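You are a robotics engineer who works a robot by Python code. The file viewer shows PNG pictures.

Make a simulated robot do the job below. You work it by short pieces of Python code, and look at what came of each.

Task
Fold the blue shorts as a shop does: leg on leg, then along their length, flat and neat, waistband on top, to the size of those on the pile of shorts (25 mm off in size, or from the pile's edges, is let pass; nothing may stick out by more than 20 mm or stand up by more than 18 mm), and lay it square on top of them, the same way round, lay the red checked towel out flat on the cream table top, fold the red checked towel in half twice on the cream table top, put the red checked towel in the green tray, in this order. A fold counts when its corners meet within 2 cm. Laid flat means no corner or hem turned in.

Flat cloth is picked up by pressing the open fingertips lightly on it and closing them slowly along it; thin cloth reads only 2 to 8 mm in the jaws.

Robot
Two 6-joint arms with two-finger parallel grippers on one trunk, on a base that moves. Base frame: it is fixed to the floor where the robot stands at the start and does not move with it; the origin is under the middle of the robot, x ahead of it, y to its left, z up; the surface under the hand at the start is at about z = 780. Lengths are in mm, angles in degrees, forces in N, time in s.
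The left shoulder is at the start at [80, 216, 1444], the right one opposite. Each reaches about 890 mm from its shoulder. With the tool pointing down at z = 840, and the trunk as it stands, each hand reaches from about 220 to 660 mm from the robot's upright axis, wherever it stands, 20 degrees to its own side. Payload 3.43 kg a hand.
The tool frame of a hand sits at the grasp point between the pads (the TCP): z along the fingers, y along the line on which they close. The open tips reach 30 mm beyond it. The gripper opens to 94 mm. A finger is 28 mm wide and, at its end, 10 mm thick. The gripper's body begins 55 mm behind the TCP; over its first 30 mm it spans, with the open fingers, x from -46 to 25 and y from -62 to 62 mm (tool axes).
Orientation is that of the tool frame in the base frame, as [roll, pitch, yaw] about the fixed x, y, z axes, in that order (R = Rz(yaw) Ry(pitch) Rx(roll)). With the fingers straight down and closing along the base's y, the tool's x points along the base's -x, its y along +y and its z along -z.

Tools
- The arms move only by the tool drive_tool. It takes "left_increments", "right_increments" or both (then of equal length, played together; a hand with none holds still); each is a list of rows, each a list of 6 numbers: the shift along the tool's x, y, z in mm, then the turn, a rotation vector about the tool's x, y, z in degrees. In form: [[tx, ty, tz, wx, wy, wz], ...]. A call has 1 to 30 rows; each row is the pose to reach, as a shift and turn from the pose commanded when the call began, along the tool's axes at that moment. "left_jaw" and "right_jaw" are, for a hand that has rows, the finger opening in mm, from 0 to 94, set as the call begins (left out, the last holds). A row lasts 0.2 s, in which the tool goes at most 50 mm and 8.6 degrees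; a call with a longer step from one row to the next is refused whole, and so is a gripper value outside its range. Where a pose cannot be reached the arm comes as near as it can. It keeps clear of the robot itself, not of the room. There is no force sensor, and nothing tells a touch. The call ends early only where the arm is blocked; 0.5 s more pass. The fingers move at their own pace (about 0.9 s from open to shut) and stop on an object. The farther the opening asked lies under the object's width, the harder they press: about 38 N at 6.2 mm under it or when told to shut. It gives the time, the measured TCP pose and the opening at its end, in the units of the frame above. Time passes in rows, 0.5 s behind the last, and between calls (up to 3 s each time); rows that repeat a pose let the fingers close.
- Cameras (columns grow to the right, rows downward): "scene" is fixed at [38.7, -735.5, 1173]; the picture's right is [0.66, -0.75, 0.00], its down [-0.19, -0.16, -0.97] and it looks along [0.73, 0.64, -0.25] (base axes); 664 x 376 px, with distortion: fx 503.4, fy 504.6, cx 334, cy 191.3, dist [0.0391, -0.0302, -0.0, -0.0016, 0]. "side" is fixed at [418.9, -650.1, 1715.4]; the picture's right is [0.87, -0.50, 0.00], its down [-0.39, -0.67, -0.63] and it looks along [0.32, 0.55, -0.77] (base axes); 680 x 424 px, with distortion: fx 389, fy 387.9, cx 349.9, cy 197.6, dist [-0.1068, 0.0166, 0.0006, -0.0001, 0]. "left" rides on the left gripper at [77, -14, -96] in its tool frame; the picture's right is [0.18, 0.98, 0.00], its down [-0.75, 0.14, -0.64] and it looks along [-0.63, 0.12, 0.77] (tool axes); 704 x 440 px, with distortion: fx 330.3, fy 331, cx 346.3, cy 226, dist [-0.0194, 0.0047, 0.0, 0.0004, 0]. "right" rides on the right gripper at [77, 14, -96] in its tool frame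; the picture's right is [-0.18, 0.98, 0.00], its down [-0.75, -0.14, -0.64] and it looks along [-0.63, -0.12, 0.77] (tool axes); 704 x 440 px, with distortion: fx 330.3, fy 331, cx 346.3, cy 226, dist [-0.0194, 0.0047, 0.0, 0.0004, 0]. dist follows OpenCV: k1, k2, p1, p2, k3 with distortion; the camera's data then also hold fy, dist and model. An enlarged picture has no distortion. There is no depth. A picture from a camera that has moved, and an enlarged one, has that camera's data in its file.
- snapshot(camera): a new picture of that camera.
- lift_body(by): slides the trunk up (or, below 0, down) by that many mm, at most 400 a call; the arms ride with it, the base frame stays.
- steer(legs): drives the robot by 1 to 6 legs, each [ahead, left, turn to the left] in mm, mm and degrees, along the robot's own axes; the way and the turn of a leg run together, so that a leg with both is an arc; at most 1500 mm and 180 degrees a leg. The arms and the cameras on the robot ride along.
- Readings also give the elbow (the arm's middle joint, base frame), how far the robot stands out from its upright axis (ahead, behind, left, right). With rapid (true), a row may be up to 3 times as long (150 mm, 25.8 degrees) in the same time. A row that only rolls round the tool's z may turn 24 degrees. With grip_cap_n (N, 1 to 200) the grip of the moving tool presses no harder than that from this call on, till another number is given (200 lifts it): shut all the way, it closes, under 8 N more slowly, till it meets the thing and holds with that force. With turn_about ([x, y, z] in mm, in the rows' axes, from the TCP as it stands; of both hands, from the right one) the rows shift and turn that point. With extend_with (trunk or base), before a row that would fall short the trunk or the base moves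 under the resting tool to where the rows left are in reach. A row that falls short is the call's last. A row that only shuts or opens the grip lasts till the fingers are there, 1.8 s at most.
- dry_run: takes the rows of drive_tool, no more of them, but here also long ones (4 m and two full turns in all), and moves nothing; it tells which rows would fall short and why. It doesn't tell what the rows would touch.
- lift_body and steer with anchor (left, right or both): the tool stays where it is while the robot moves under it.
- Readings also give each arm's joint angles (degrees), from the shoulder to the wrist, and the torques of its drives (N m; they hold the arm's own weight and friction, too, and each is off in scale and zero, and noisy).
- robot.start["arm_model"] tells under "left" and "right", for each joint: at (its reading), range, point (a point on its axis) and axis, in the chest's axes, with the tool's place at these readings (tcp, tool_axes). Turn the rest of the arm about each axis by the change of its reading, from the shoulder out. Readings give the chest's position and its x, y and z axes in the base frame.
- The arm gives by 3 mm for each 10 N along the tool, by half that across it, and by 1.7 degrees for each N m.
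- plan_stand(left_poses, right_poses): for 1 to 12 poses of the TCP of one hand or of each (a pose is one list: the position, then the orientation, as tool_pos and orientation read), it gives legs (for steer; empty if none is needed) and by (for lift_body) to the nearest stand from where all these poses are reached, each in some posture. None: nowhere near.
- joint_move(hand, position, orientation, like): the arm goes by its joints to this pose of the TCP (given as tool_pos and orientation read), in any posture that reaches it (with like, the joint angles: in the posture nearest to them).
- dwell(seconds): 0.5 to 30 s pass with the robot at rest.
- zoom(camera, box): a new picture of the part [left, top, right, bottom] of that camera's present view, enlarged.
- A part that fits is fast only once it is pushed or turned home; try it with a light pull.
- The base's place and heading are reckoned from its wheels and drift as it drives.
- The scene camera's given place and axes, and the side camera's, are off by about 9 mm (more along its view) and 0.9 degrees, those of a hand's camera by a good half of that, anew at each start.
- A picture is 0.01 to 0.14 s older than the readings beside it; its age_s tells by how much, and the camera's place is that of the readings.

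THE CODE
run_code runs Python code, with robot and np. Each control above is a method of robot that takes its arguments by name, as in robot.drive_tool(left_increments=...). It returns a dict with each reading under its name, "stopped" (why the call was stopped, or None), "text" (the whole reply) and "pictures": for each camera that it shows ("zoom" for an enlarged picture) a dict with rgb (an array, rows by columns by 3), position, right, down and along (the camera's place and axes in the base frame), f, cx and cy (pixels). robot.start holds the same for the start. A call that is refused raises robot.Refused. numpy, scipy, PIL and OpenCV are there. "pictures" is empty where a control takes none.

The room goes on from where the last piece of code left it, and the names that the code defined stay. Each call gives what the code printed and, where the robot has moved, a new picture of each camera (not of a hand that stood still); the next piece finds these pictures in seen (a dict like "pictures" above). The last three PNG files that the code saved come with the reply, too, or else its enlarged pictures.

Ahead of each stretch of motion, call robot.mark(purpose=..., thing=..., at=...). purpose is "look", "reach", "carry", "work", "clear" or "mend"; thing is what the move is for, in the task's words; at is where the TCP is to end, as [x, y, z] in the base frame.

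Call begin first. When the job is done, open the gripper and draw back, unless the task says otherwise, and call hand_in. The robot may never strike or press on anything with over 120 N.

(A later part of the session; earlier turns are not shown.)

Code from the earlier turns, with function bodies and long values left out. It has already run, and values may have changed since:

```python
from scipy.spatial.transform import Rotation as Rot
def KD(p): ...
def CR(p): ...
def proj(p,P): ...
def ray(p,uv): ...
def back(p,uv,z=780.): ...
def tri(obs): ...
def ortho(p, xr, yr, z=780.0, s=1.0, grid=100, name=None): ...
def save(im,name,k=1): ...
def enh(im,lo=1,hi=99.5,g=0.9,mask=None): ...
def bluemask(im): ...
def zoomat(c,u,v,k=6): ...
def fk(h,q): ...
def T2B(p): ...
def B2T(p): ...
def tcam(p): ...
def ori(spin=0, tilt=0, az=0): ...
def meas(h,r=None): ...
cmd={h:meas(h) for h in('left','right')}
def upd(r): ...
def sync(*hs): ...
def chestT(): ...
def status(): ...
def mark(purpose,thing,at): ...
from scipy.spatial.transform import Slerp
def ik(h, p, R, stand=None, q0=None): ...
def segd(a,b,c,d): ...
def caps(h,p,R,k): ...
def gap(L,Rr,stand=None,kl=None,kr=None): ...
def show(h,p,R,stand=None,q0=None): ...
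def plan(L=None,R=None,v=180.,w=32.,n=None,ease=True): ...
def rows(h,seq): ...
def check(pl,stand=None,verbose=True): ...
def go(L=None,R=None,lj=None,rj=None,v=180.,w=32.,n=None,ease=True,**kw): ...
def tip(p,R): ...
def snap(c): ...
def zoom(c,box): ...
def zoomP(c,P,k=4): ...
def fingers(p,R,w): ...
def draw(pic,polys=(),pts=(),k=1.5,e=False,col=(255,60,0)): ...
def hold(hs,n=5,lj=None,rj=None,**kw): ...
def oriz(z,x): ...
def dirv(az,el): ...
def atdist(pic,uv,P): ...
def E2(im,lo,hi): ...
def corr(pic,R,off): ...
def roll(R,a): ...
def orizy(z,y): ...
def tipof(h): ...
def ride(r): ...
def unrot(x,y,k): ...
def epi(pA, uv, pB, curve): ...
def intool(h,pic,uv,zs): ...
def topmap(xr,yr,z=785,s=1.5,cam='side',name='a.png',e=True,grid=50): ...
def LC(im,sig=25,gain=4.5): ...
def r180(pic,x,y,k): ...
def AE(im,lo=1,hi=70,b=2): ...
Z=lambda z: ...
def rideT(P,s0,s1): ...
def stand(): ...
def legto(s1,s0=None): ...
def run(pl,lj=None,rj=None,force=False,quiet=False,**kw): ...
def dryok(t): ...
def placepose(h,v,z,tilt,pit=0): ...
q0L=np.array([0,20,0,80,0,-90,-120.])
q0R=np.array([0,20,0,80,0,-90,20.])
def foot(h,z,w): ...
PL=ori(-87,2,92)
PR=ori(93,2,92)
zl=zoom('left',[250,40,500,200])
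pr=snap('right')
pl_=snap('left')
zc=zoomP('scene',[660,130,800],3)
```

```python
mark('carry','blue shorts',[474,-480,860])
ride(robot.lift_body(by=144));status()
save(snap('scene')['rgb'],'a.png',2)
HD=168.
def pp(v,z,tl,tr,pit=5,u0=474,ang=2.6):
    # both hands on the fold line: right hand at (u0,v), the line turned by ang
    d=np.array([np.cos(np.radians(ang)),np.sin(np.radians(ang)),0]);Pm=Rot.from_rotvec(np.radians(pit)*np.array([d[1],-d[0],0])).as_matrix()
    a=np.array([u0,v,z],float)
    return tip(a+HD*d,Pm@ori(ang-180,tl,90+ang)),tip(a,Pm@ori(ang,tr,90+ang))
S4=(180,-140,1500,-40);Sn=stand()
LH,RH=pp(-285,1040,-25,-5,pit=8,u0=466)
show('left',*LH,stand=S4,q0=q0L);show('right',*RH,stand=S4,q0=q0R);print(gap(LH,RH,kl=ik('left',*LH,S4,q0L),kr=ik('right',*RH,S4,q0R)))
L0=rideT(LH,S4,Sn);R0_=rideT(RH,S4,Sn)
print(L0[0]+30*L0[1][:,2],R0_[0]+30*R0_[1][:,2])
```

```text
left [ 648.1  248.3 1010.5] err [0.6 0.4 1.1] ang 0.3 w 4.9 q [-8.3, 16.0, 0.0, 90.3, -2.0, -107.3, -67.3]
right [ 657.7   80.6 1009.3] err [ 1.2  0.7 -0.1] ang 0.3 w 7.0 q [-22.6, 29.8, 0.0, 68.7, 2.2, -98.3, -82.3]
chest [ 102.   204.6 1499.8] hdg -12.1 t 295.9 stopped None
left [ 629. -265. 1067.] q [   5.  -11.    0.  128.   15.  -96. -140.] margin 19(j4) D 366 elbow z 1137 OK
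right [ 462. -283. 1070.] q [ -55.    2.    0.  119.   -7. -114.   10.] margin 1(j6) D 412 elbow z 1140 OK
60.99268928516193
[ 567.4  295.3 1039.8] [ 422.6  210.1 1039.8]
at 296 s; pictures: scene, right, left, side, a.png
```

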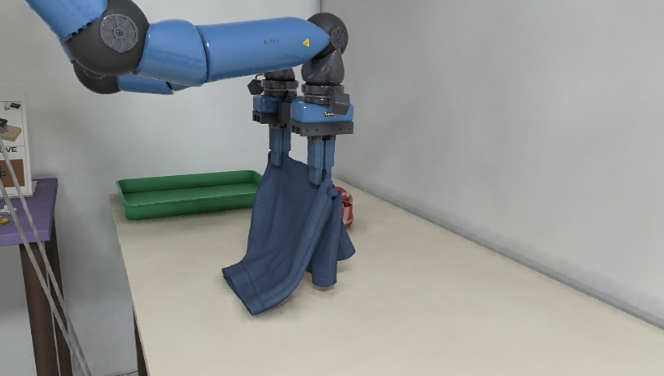

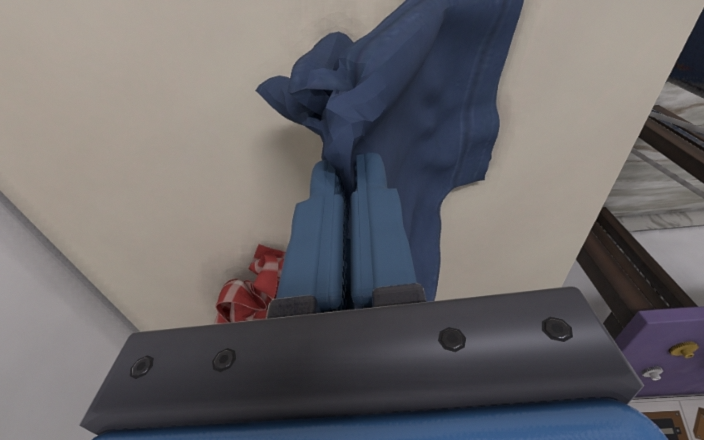

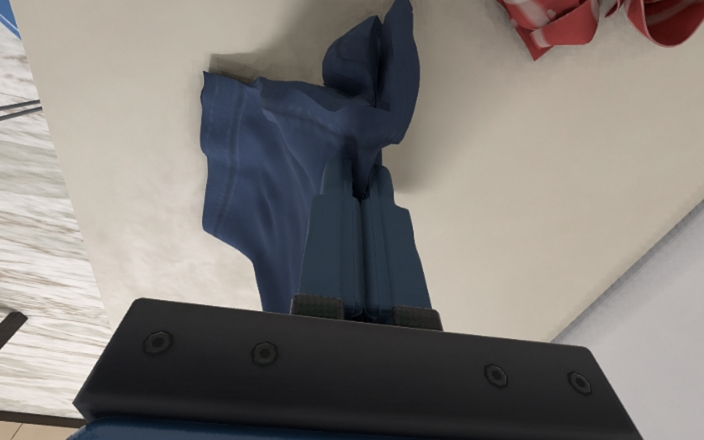

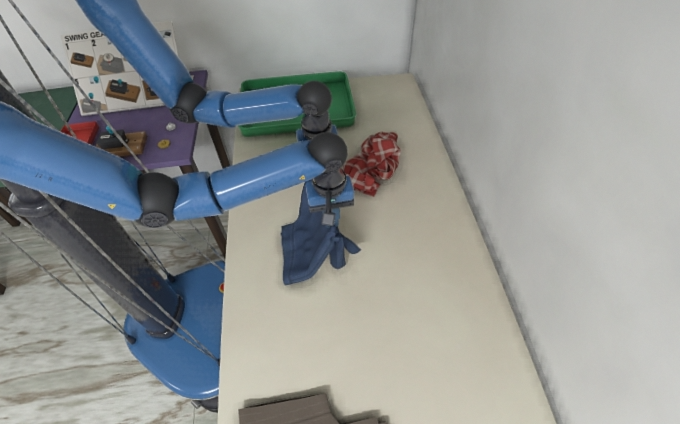

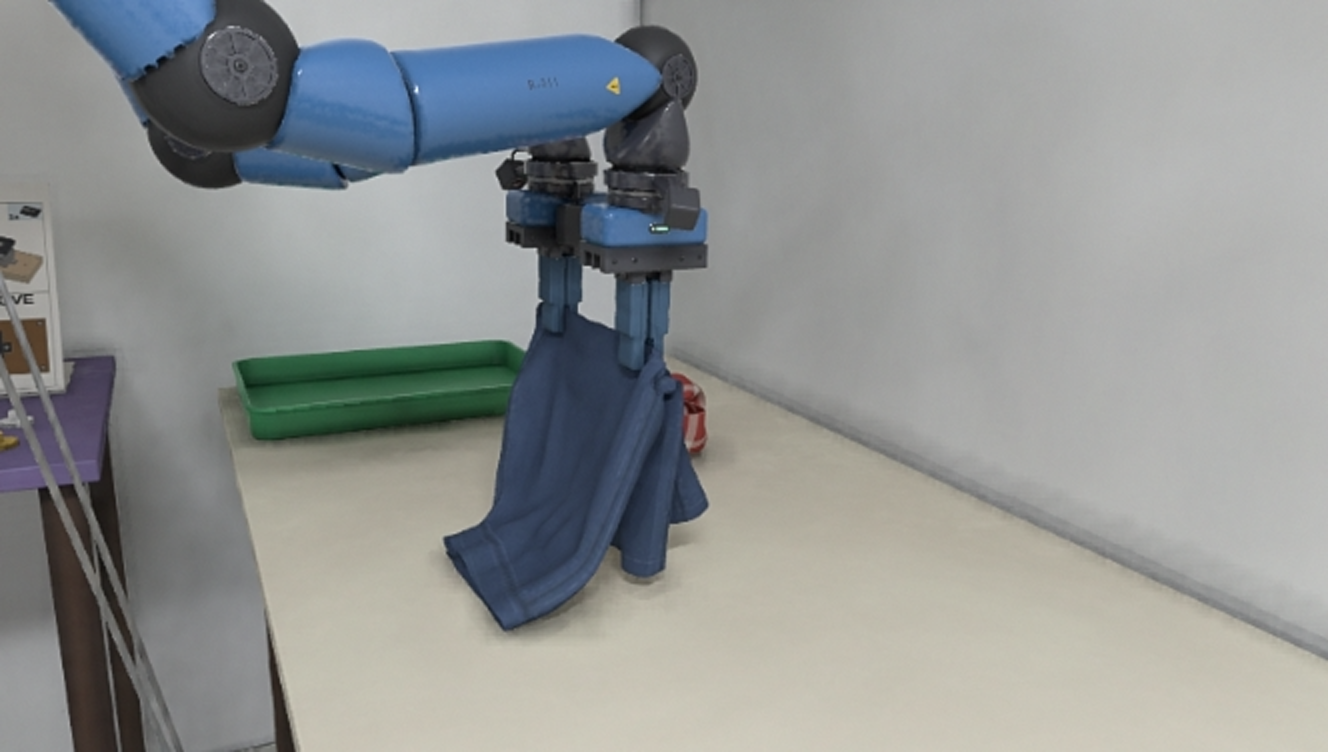

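```python
zc=zoomP('scene',[640,100,880],2.5);save(LC(zc['rgb'],gain=3),'a.png',2)
zs=zoomP('side',[660,100,850],4);save(LC(zs['rgb'],gain=3),'b.png',2)
zr=zoom('right',[220,10,500,185]);save(AE(zr['rgb'],1,55,1),'c.png',2)
```

```text
at 298 s; pictures: a.png, b.png, c.png
```

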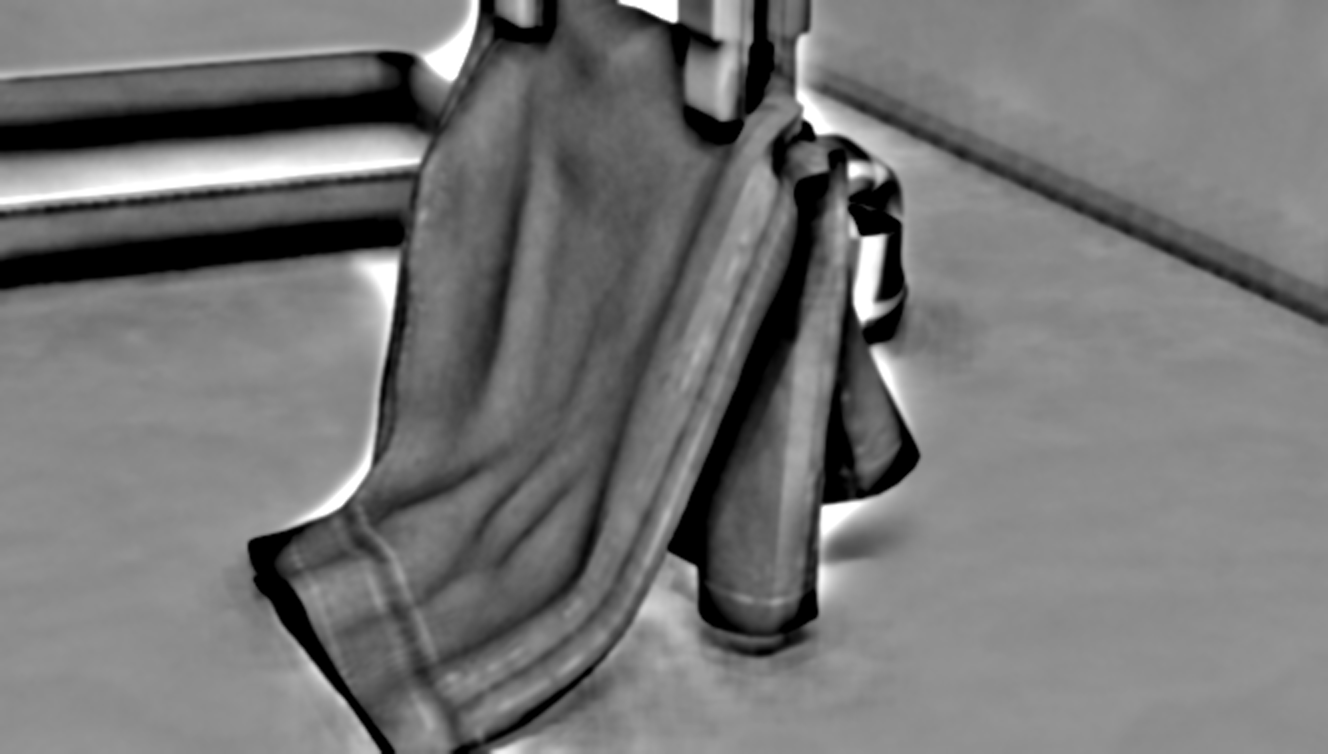

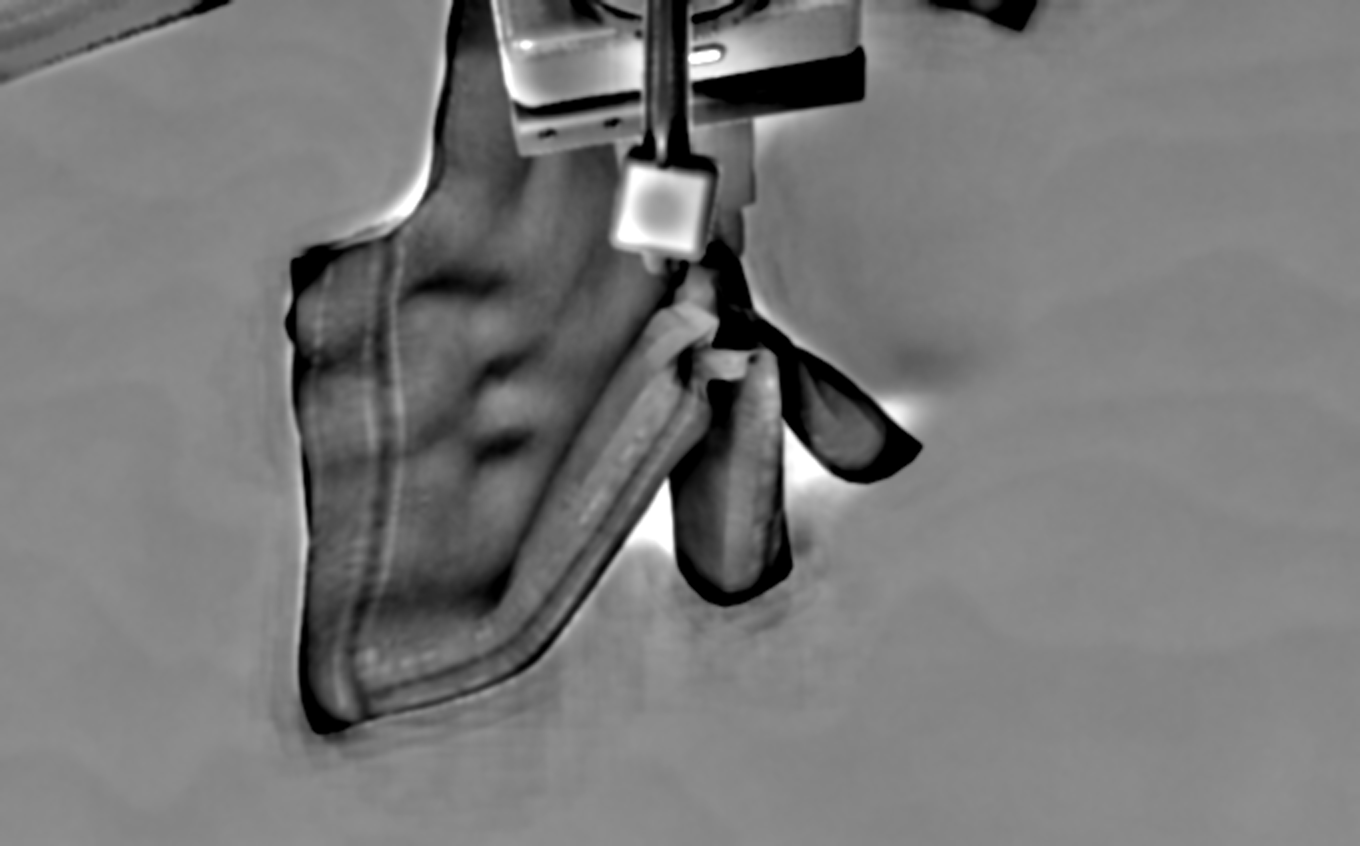

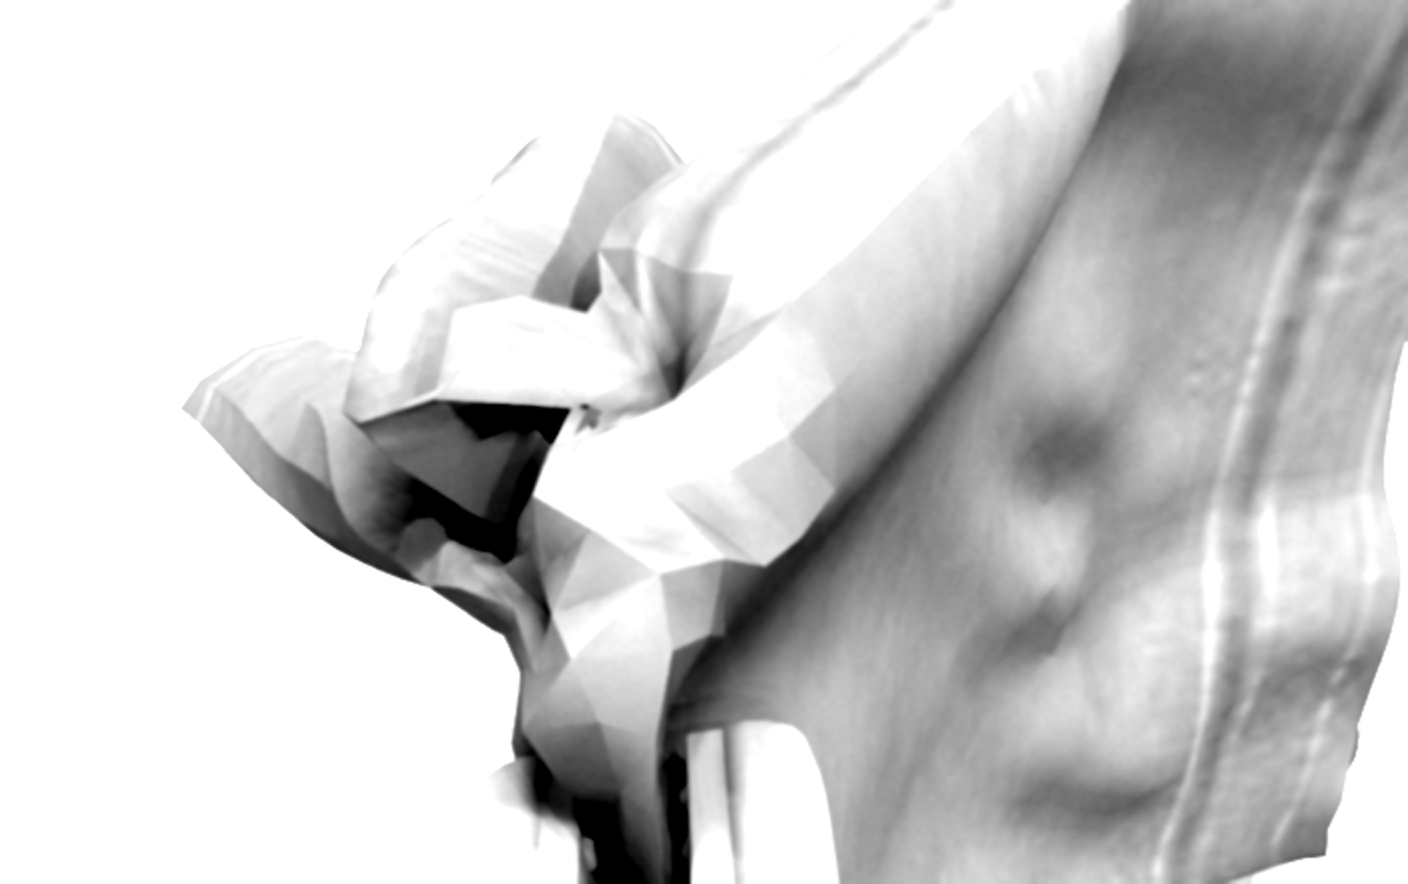

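```python
def rigid_path(La,Ra,Lb,Rb,n,zfirst=0.35):
    # both tips turn and shift as one body; the height comes first
    ta=[P[0]+30*P[1][:,2] for P in(La,Ra)];tb=[P[0]+30*P[1][:,2] for P in(Lb,Rb)]
    ma,mb=sum(ta)/2,sum(tb)/2;da,db=ta[0]-ta[1],tb[0]-tb[1]
    aa,ab=np.arctan2(da[1],da[0]),np.arctan2(db[1],db[0]);Ls=[];Rs=[]
    for s in np.linspace(0,1,n+1)[1:]:
        f=s*s*(3-2*s)*0.5+s*0.5 if zfirst else s
        m=ma+(mb-ma)*f
        if zfirst: m[2]=ma[2]+(mb[2]-ma[2])*min(1,s/zfirst)
        a=aa+(ab-aa)*f;l=np.linalg.norm(da[:2])*(1-f)+np.linalg.norm(db[:2])*f;d=np.array([np.cos(a)*l,np.sin(a)*l,da[2]*(1-f)+db[2]*f])/2
        Ls.append(tip(m+d,Slerp([0,1],Rot.from_matrix([La[1],Lb[1]]))(f).as_matrix()));Rs.append(tip(m-d,Slerp([0,1],Rot.from_matrix([Ra[1],Rb[1]]))(f).as_matrix()))
    return Ls,Rs
S4=(135,-125,1500,-40);Sn=stand()
LH,RH=pp(-262,1050,-25,-3,pit=10,u0=468)
show('left',*LH,stand=S4,q0=q0L);show('right',*RH,stand=S4,q0=q0R)
L0=rideT(LH,S4,Sn);R0_=rideT(RH,S4,Sn)
Ls,Rs=rigid_path(cmd['left'],cmd['right'],L0,R0_,8,zfirst=0.4)
pl=plan(L=Ls,R=Rs,v=150,w=30);print(check(pl))
print(robot.dry_run(**{h+'_increments':rows(h,pl[h]) for h in pl})['text'])
for P in Ls:print(np.round(ik('left',*P)['q']))
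```

```text
left [ 631. -242. 1077.] q [  11.   -5.    0.  125.   16.  -97. -145.] margin 18(j6) D 383 elbow z 1136 OK
right [ 463. -261. 1080.] q [ -54.    8.    0.  113.   -5. -112.    9.] margin 3(j6) D 439 elbow z 1147 OK
left rows 13 margin 4 (j6 row 3) Dmax 520 elbow zmin 1136 dq 7 q end [  11.   -5.    0.  125.   16.  -97. -145.]
right rows 13 margin 2 (j6 row 5) Dmax 588 elbow zmin 1147 dq 8 q end [ -54.    8.    0.  113.   -5. -112.    9.]
arm gap 50 row 12
True
every row is in reach
[  -7.   14.    0.   96.   -2. -109.  -74.]
[  -6.   12.    0.  104.   -2. -110.  -83.]
[  -4.    9.    0.  111.   -1. -111.  -94.]
[  -1.    6.    0.  116.    1. -108. -105.]
[   2.    2.    0.  119.    5. -104. -117.]
[   5.   -1.    0.  122.    9. -101. -128.]
[   8.   -4.    0.  124.   13.  -99. -138.]
[  11.   -5.    0.  125.   16.  -97. -145.]
at 298 s; pictures: scene, side
```

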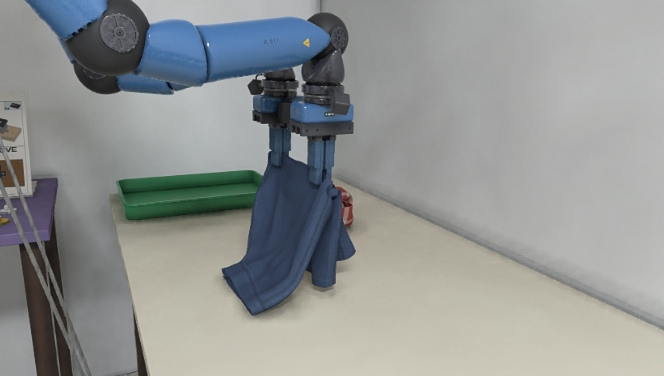

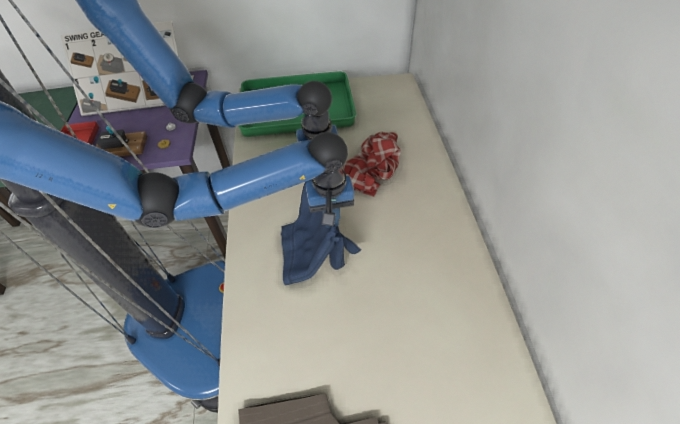

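```python
run(pl)
save(snap('scene')['rgb'],'a.png',2)
```

```text
left rows 13 margin 4 (j6 row 3) Dmax 520 elbow zmin 1136 dq 7 q end [  11.   -5.    0.  125.   16.  -97. -145.]
right rows 13 margin 2 (j6 row 5) Dmax 588 elbow zmin 1147 dq 8 q end [ -54.    8.    0.  113.   -5. -112.    9.]
arm gap 50 row 12
left [ 595.2  333.6 1078.2] err [0.5 0.8 1.6] ang 0.2 w 4.8 q [10.9, -5.3, 0.0, 125.2, 16.0, -97.9, -145.1]
right [ 456.2  237.9 1079.1] err [ 1.1  0.  -0.2] ang 0.5 w 6.7 q [-53.9, 8.8, 0.0, 112.6, -5.4, -112.3, 9.2]
chest [ 101.7  204.4 1499.8] hdg -12.1 t 301.2 stopped None
at 302 s; pictures: scene, right, left, side, a.png
```

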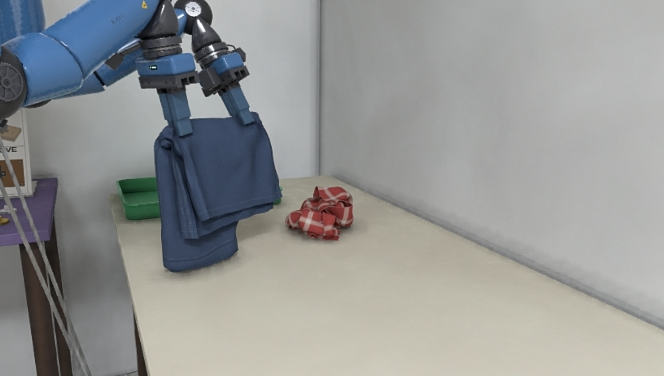

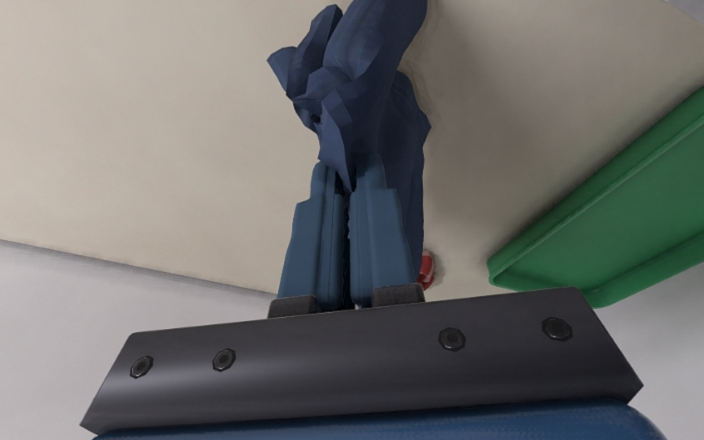

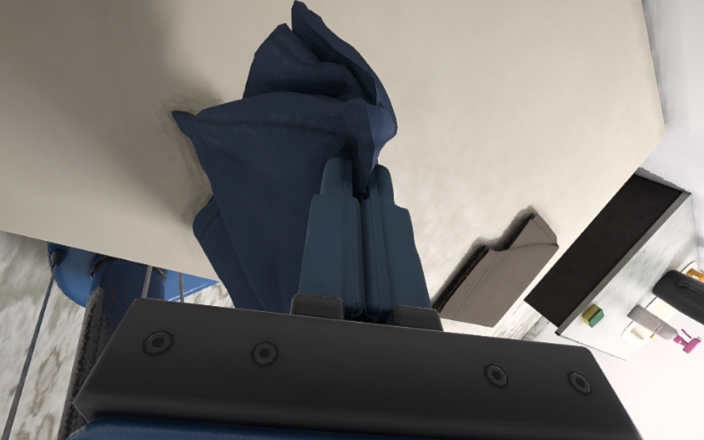

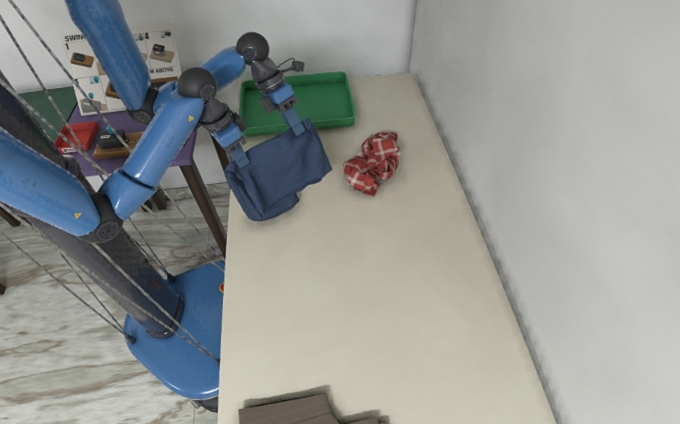

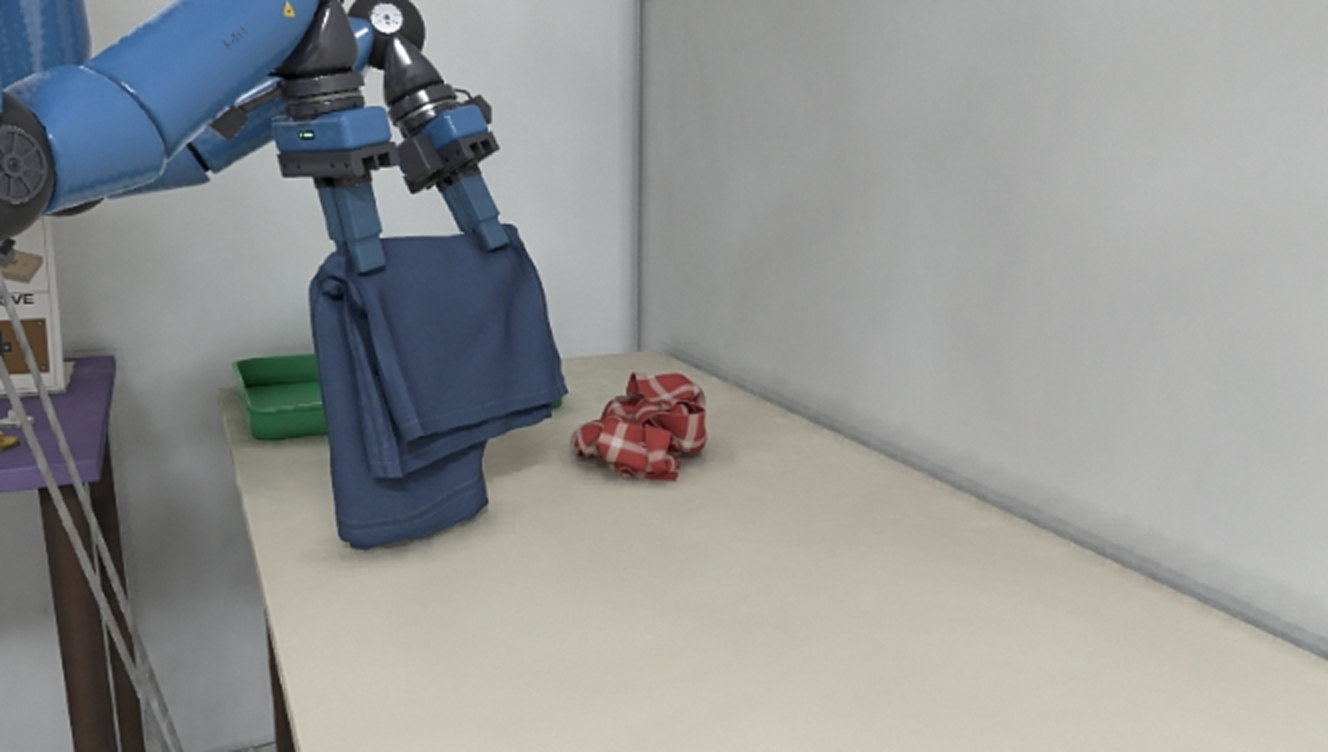

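```python
zc=zoom('scene',[60,95,380,276]);save(enh(zc['rgb'],hi=97),'a.png',2)
zs=zoom('side',[195,110,385,228]);save(enh(zs['rgb'],hi=97),'b.png',2)
```

```text
at 303 s; pictures: a.png, b.png
```

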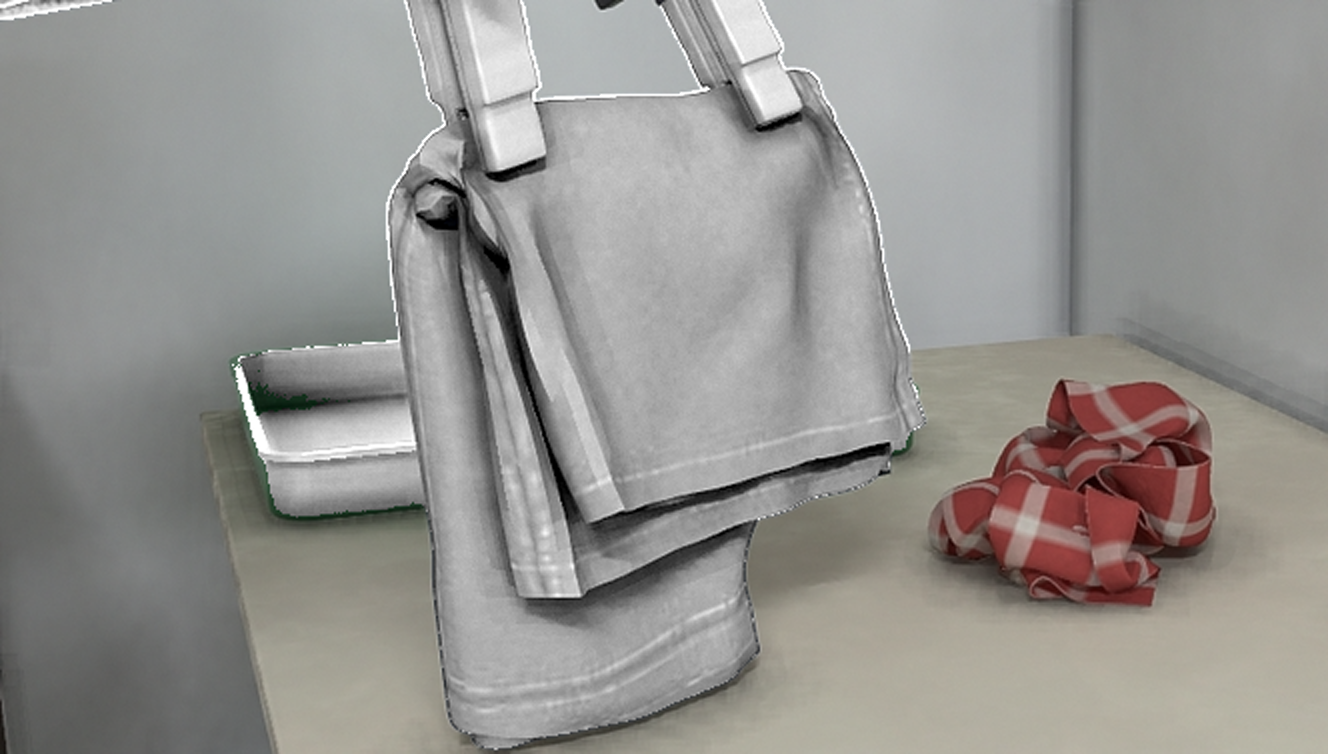

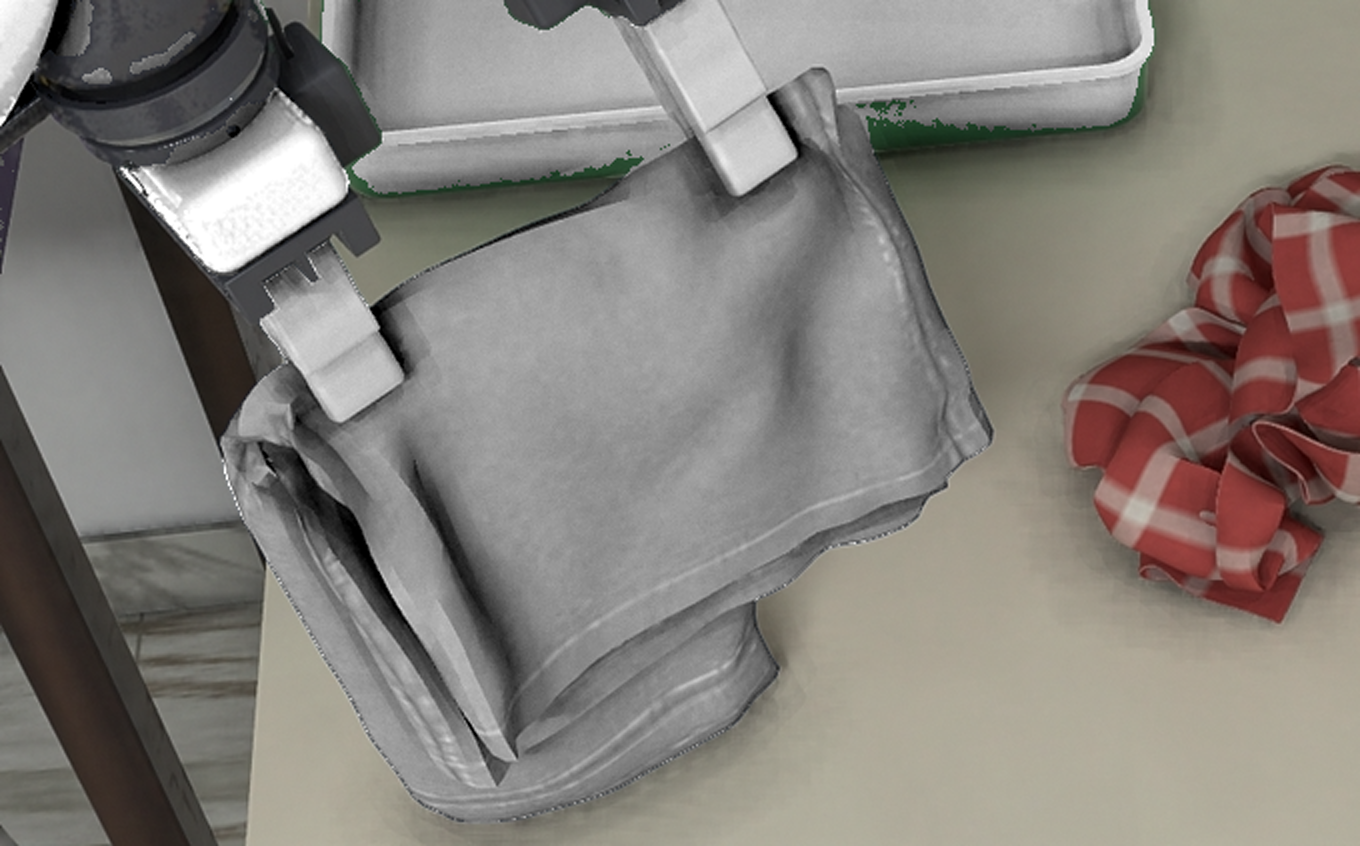

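```python
lg=legto(S4);print(lg)
ride(robot.steer(legs=[lg]));status();print(tipof('left'),tipof('right'))
save(snap('scene')['rgb'],'a.png',2);save(snap('side')['rgb'],'b.png',2)
```

```text
[176.3, -284.1, -27.9]
left [ 635.1 -229.2 1078.9] err [1.1 1.5 2.8] ang 0.2 w 4.8 q [10.9, -5.3, 0.0, 125.2, 16.0, -97.8, -145.1]
right [ 467.8 -249.  1080.3] err [1.6 1.5 1.3] ang 0.2 w 6.5 q [-53.9, 8.9, 0.0, 112.6, -5.4, -112.4, 9.2]
chest [ 137.6 -115.6 1499.2] hdg -39.6 t 305.4 stopped None
[ 639.3 -243.2 1049.4] [ 471.5 -251.8 1049.5]
at 307 s; pictures: scene, right, left, side, a.png, b.png
```

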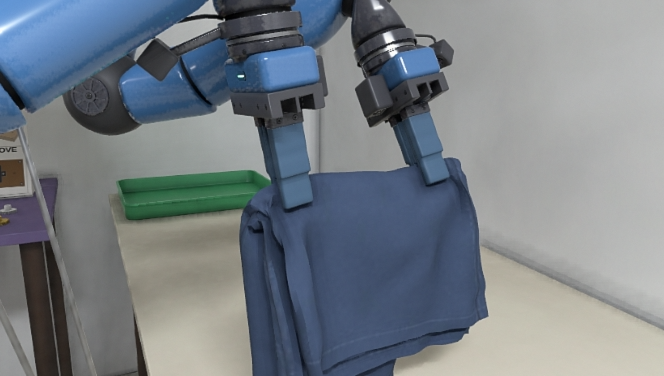

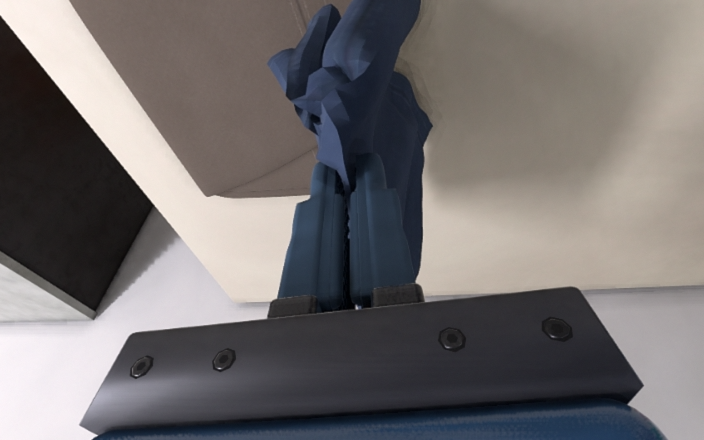

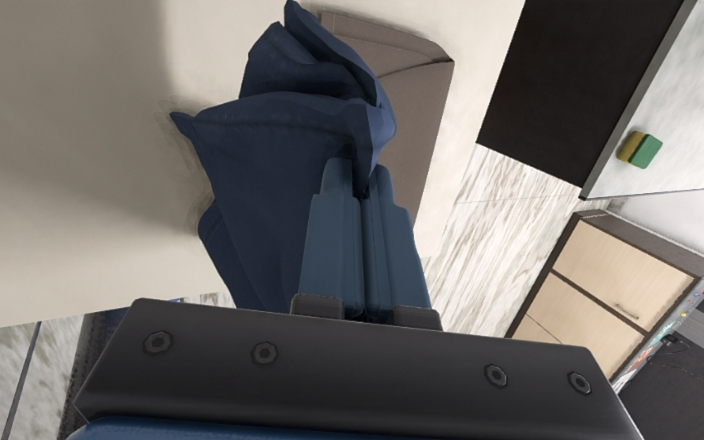

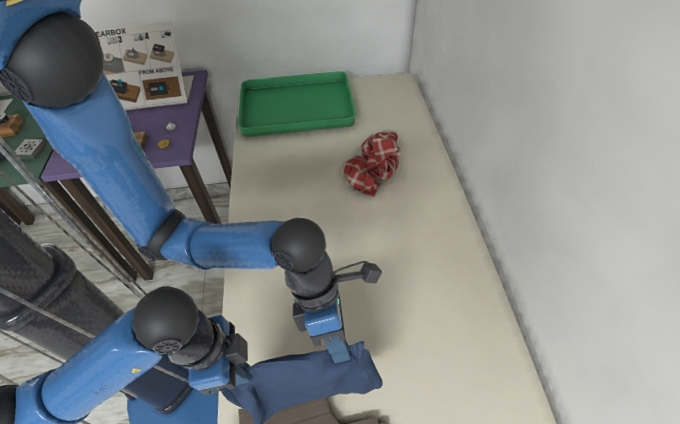

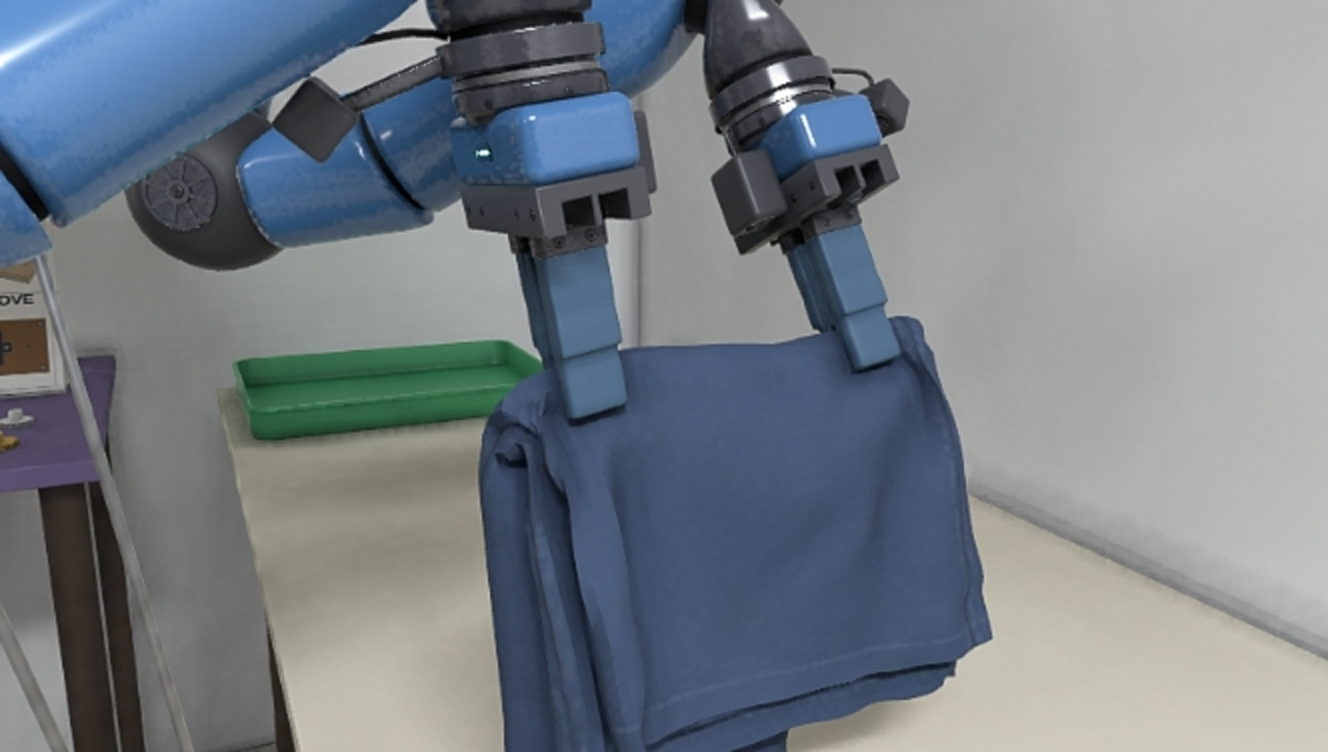

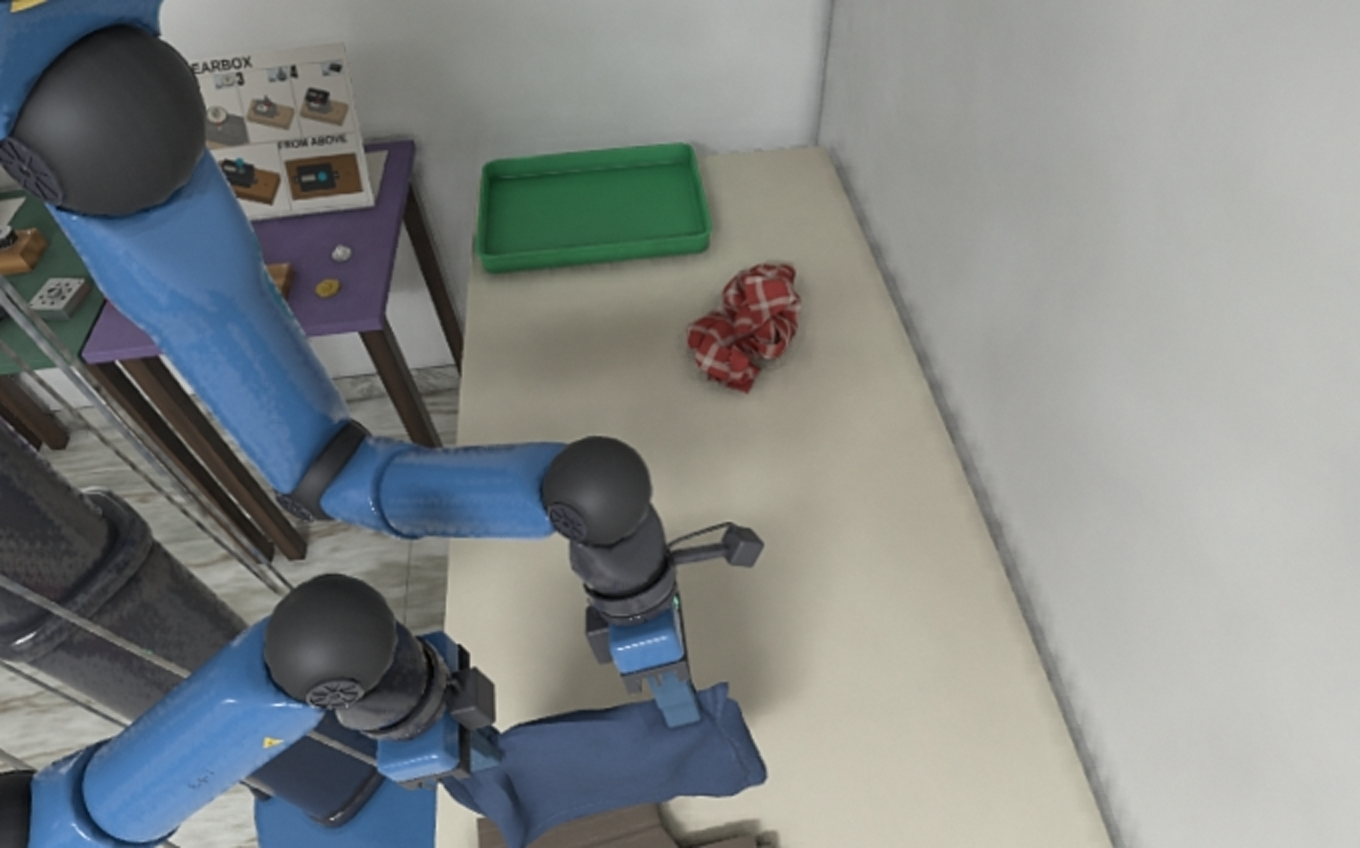

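```python
pr=snap('right');pl_=snap('left');ps=snap('side');pc=snap('scene')
print('far fold corner',tri([(pl_,(454,61)),(pr,(207,195))]),back(pl_,(454,61),813),back(pr,(207,195),813))
print('hem corner',back(pl_,(323,10),805),back(ps,(379,416),805))
print('fold edge pts L',back(pl_,(414,255),813),' R',back(pr,(70,0),813))
print('band far corner',back(pl_,(172,112),795),back(pl_,(197,228),795),back(pr,(431,127),795),back(pr,(420,5),795))
PILE=np.array([[408,-257,813],[600,-250,813],[625,-300,813],[698,-311,813],[692,-513,813],[419,-525,813]],float)
save(draw(pr,[PILE],k=2),'a.png');save(draw(pl_,[PILE],k=2),'b.png')
save(draw(ps,fingers(*meas('left'),5)+fingers(*meas('right'),6)+[PILE],k=2),'c.png')
```

```text
far fold corner (array([ 690.6, -505.5,  813.9]), [3.5, 3.5]) [ 691.1 -511.1  813. ] [ 688.8 -501.9  813. ]
hem corner [ 714.9 -327.8  805. ] [ 713.5 -310.5  805. ]
fold edge pts L [ 381.8 -546.2  813. ]  R [ 431.7 -513.   813. ]
band far corner [ 603.3 -182.6  795. ] [ 466.8 -198.2  795. ] [ 625.5 -172.6  795. ] [ 486.9 -189.8  795. ]
at 308 s; pictures: a.png, b.png, c.png
```

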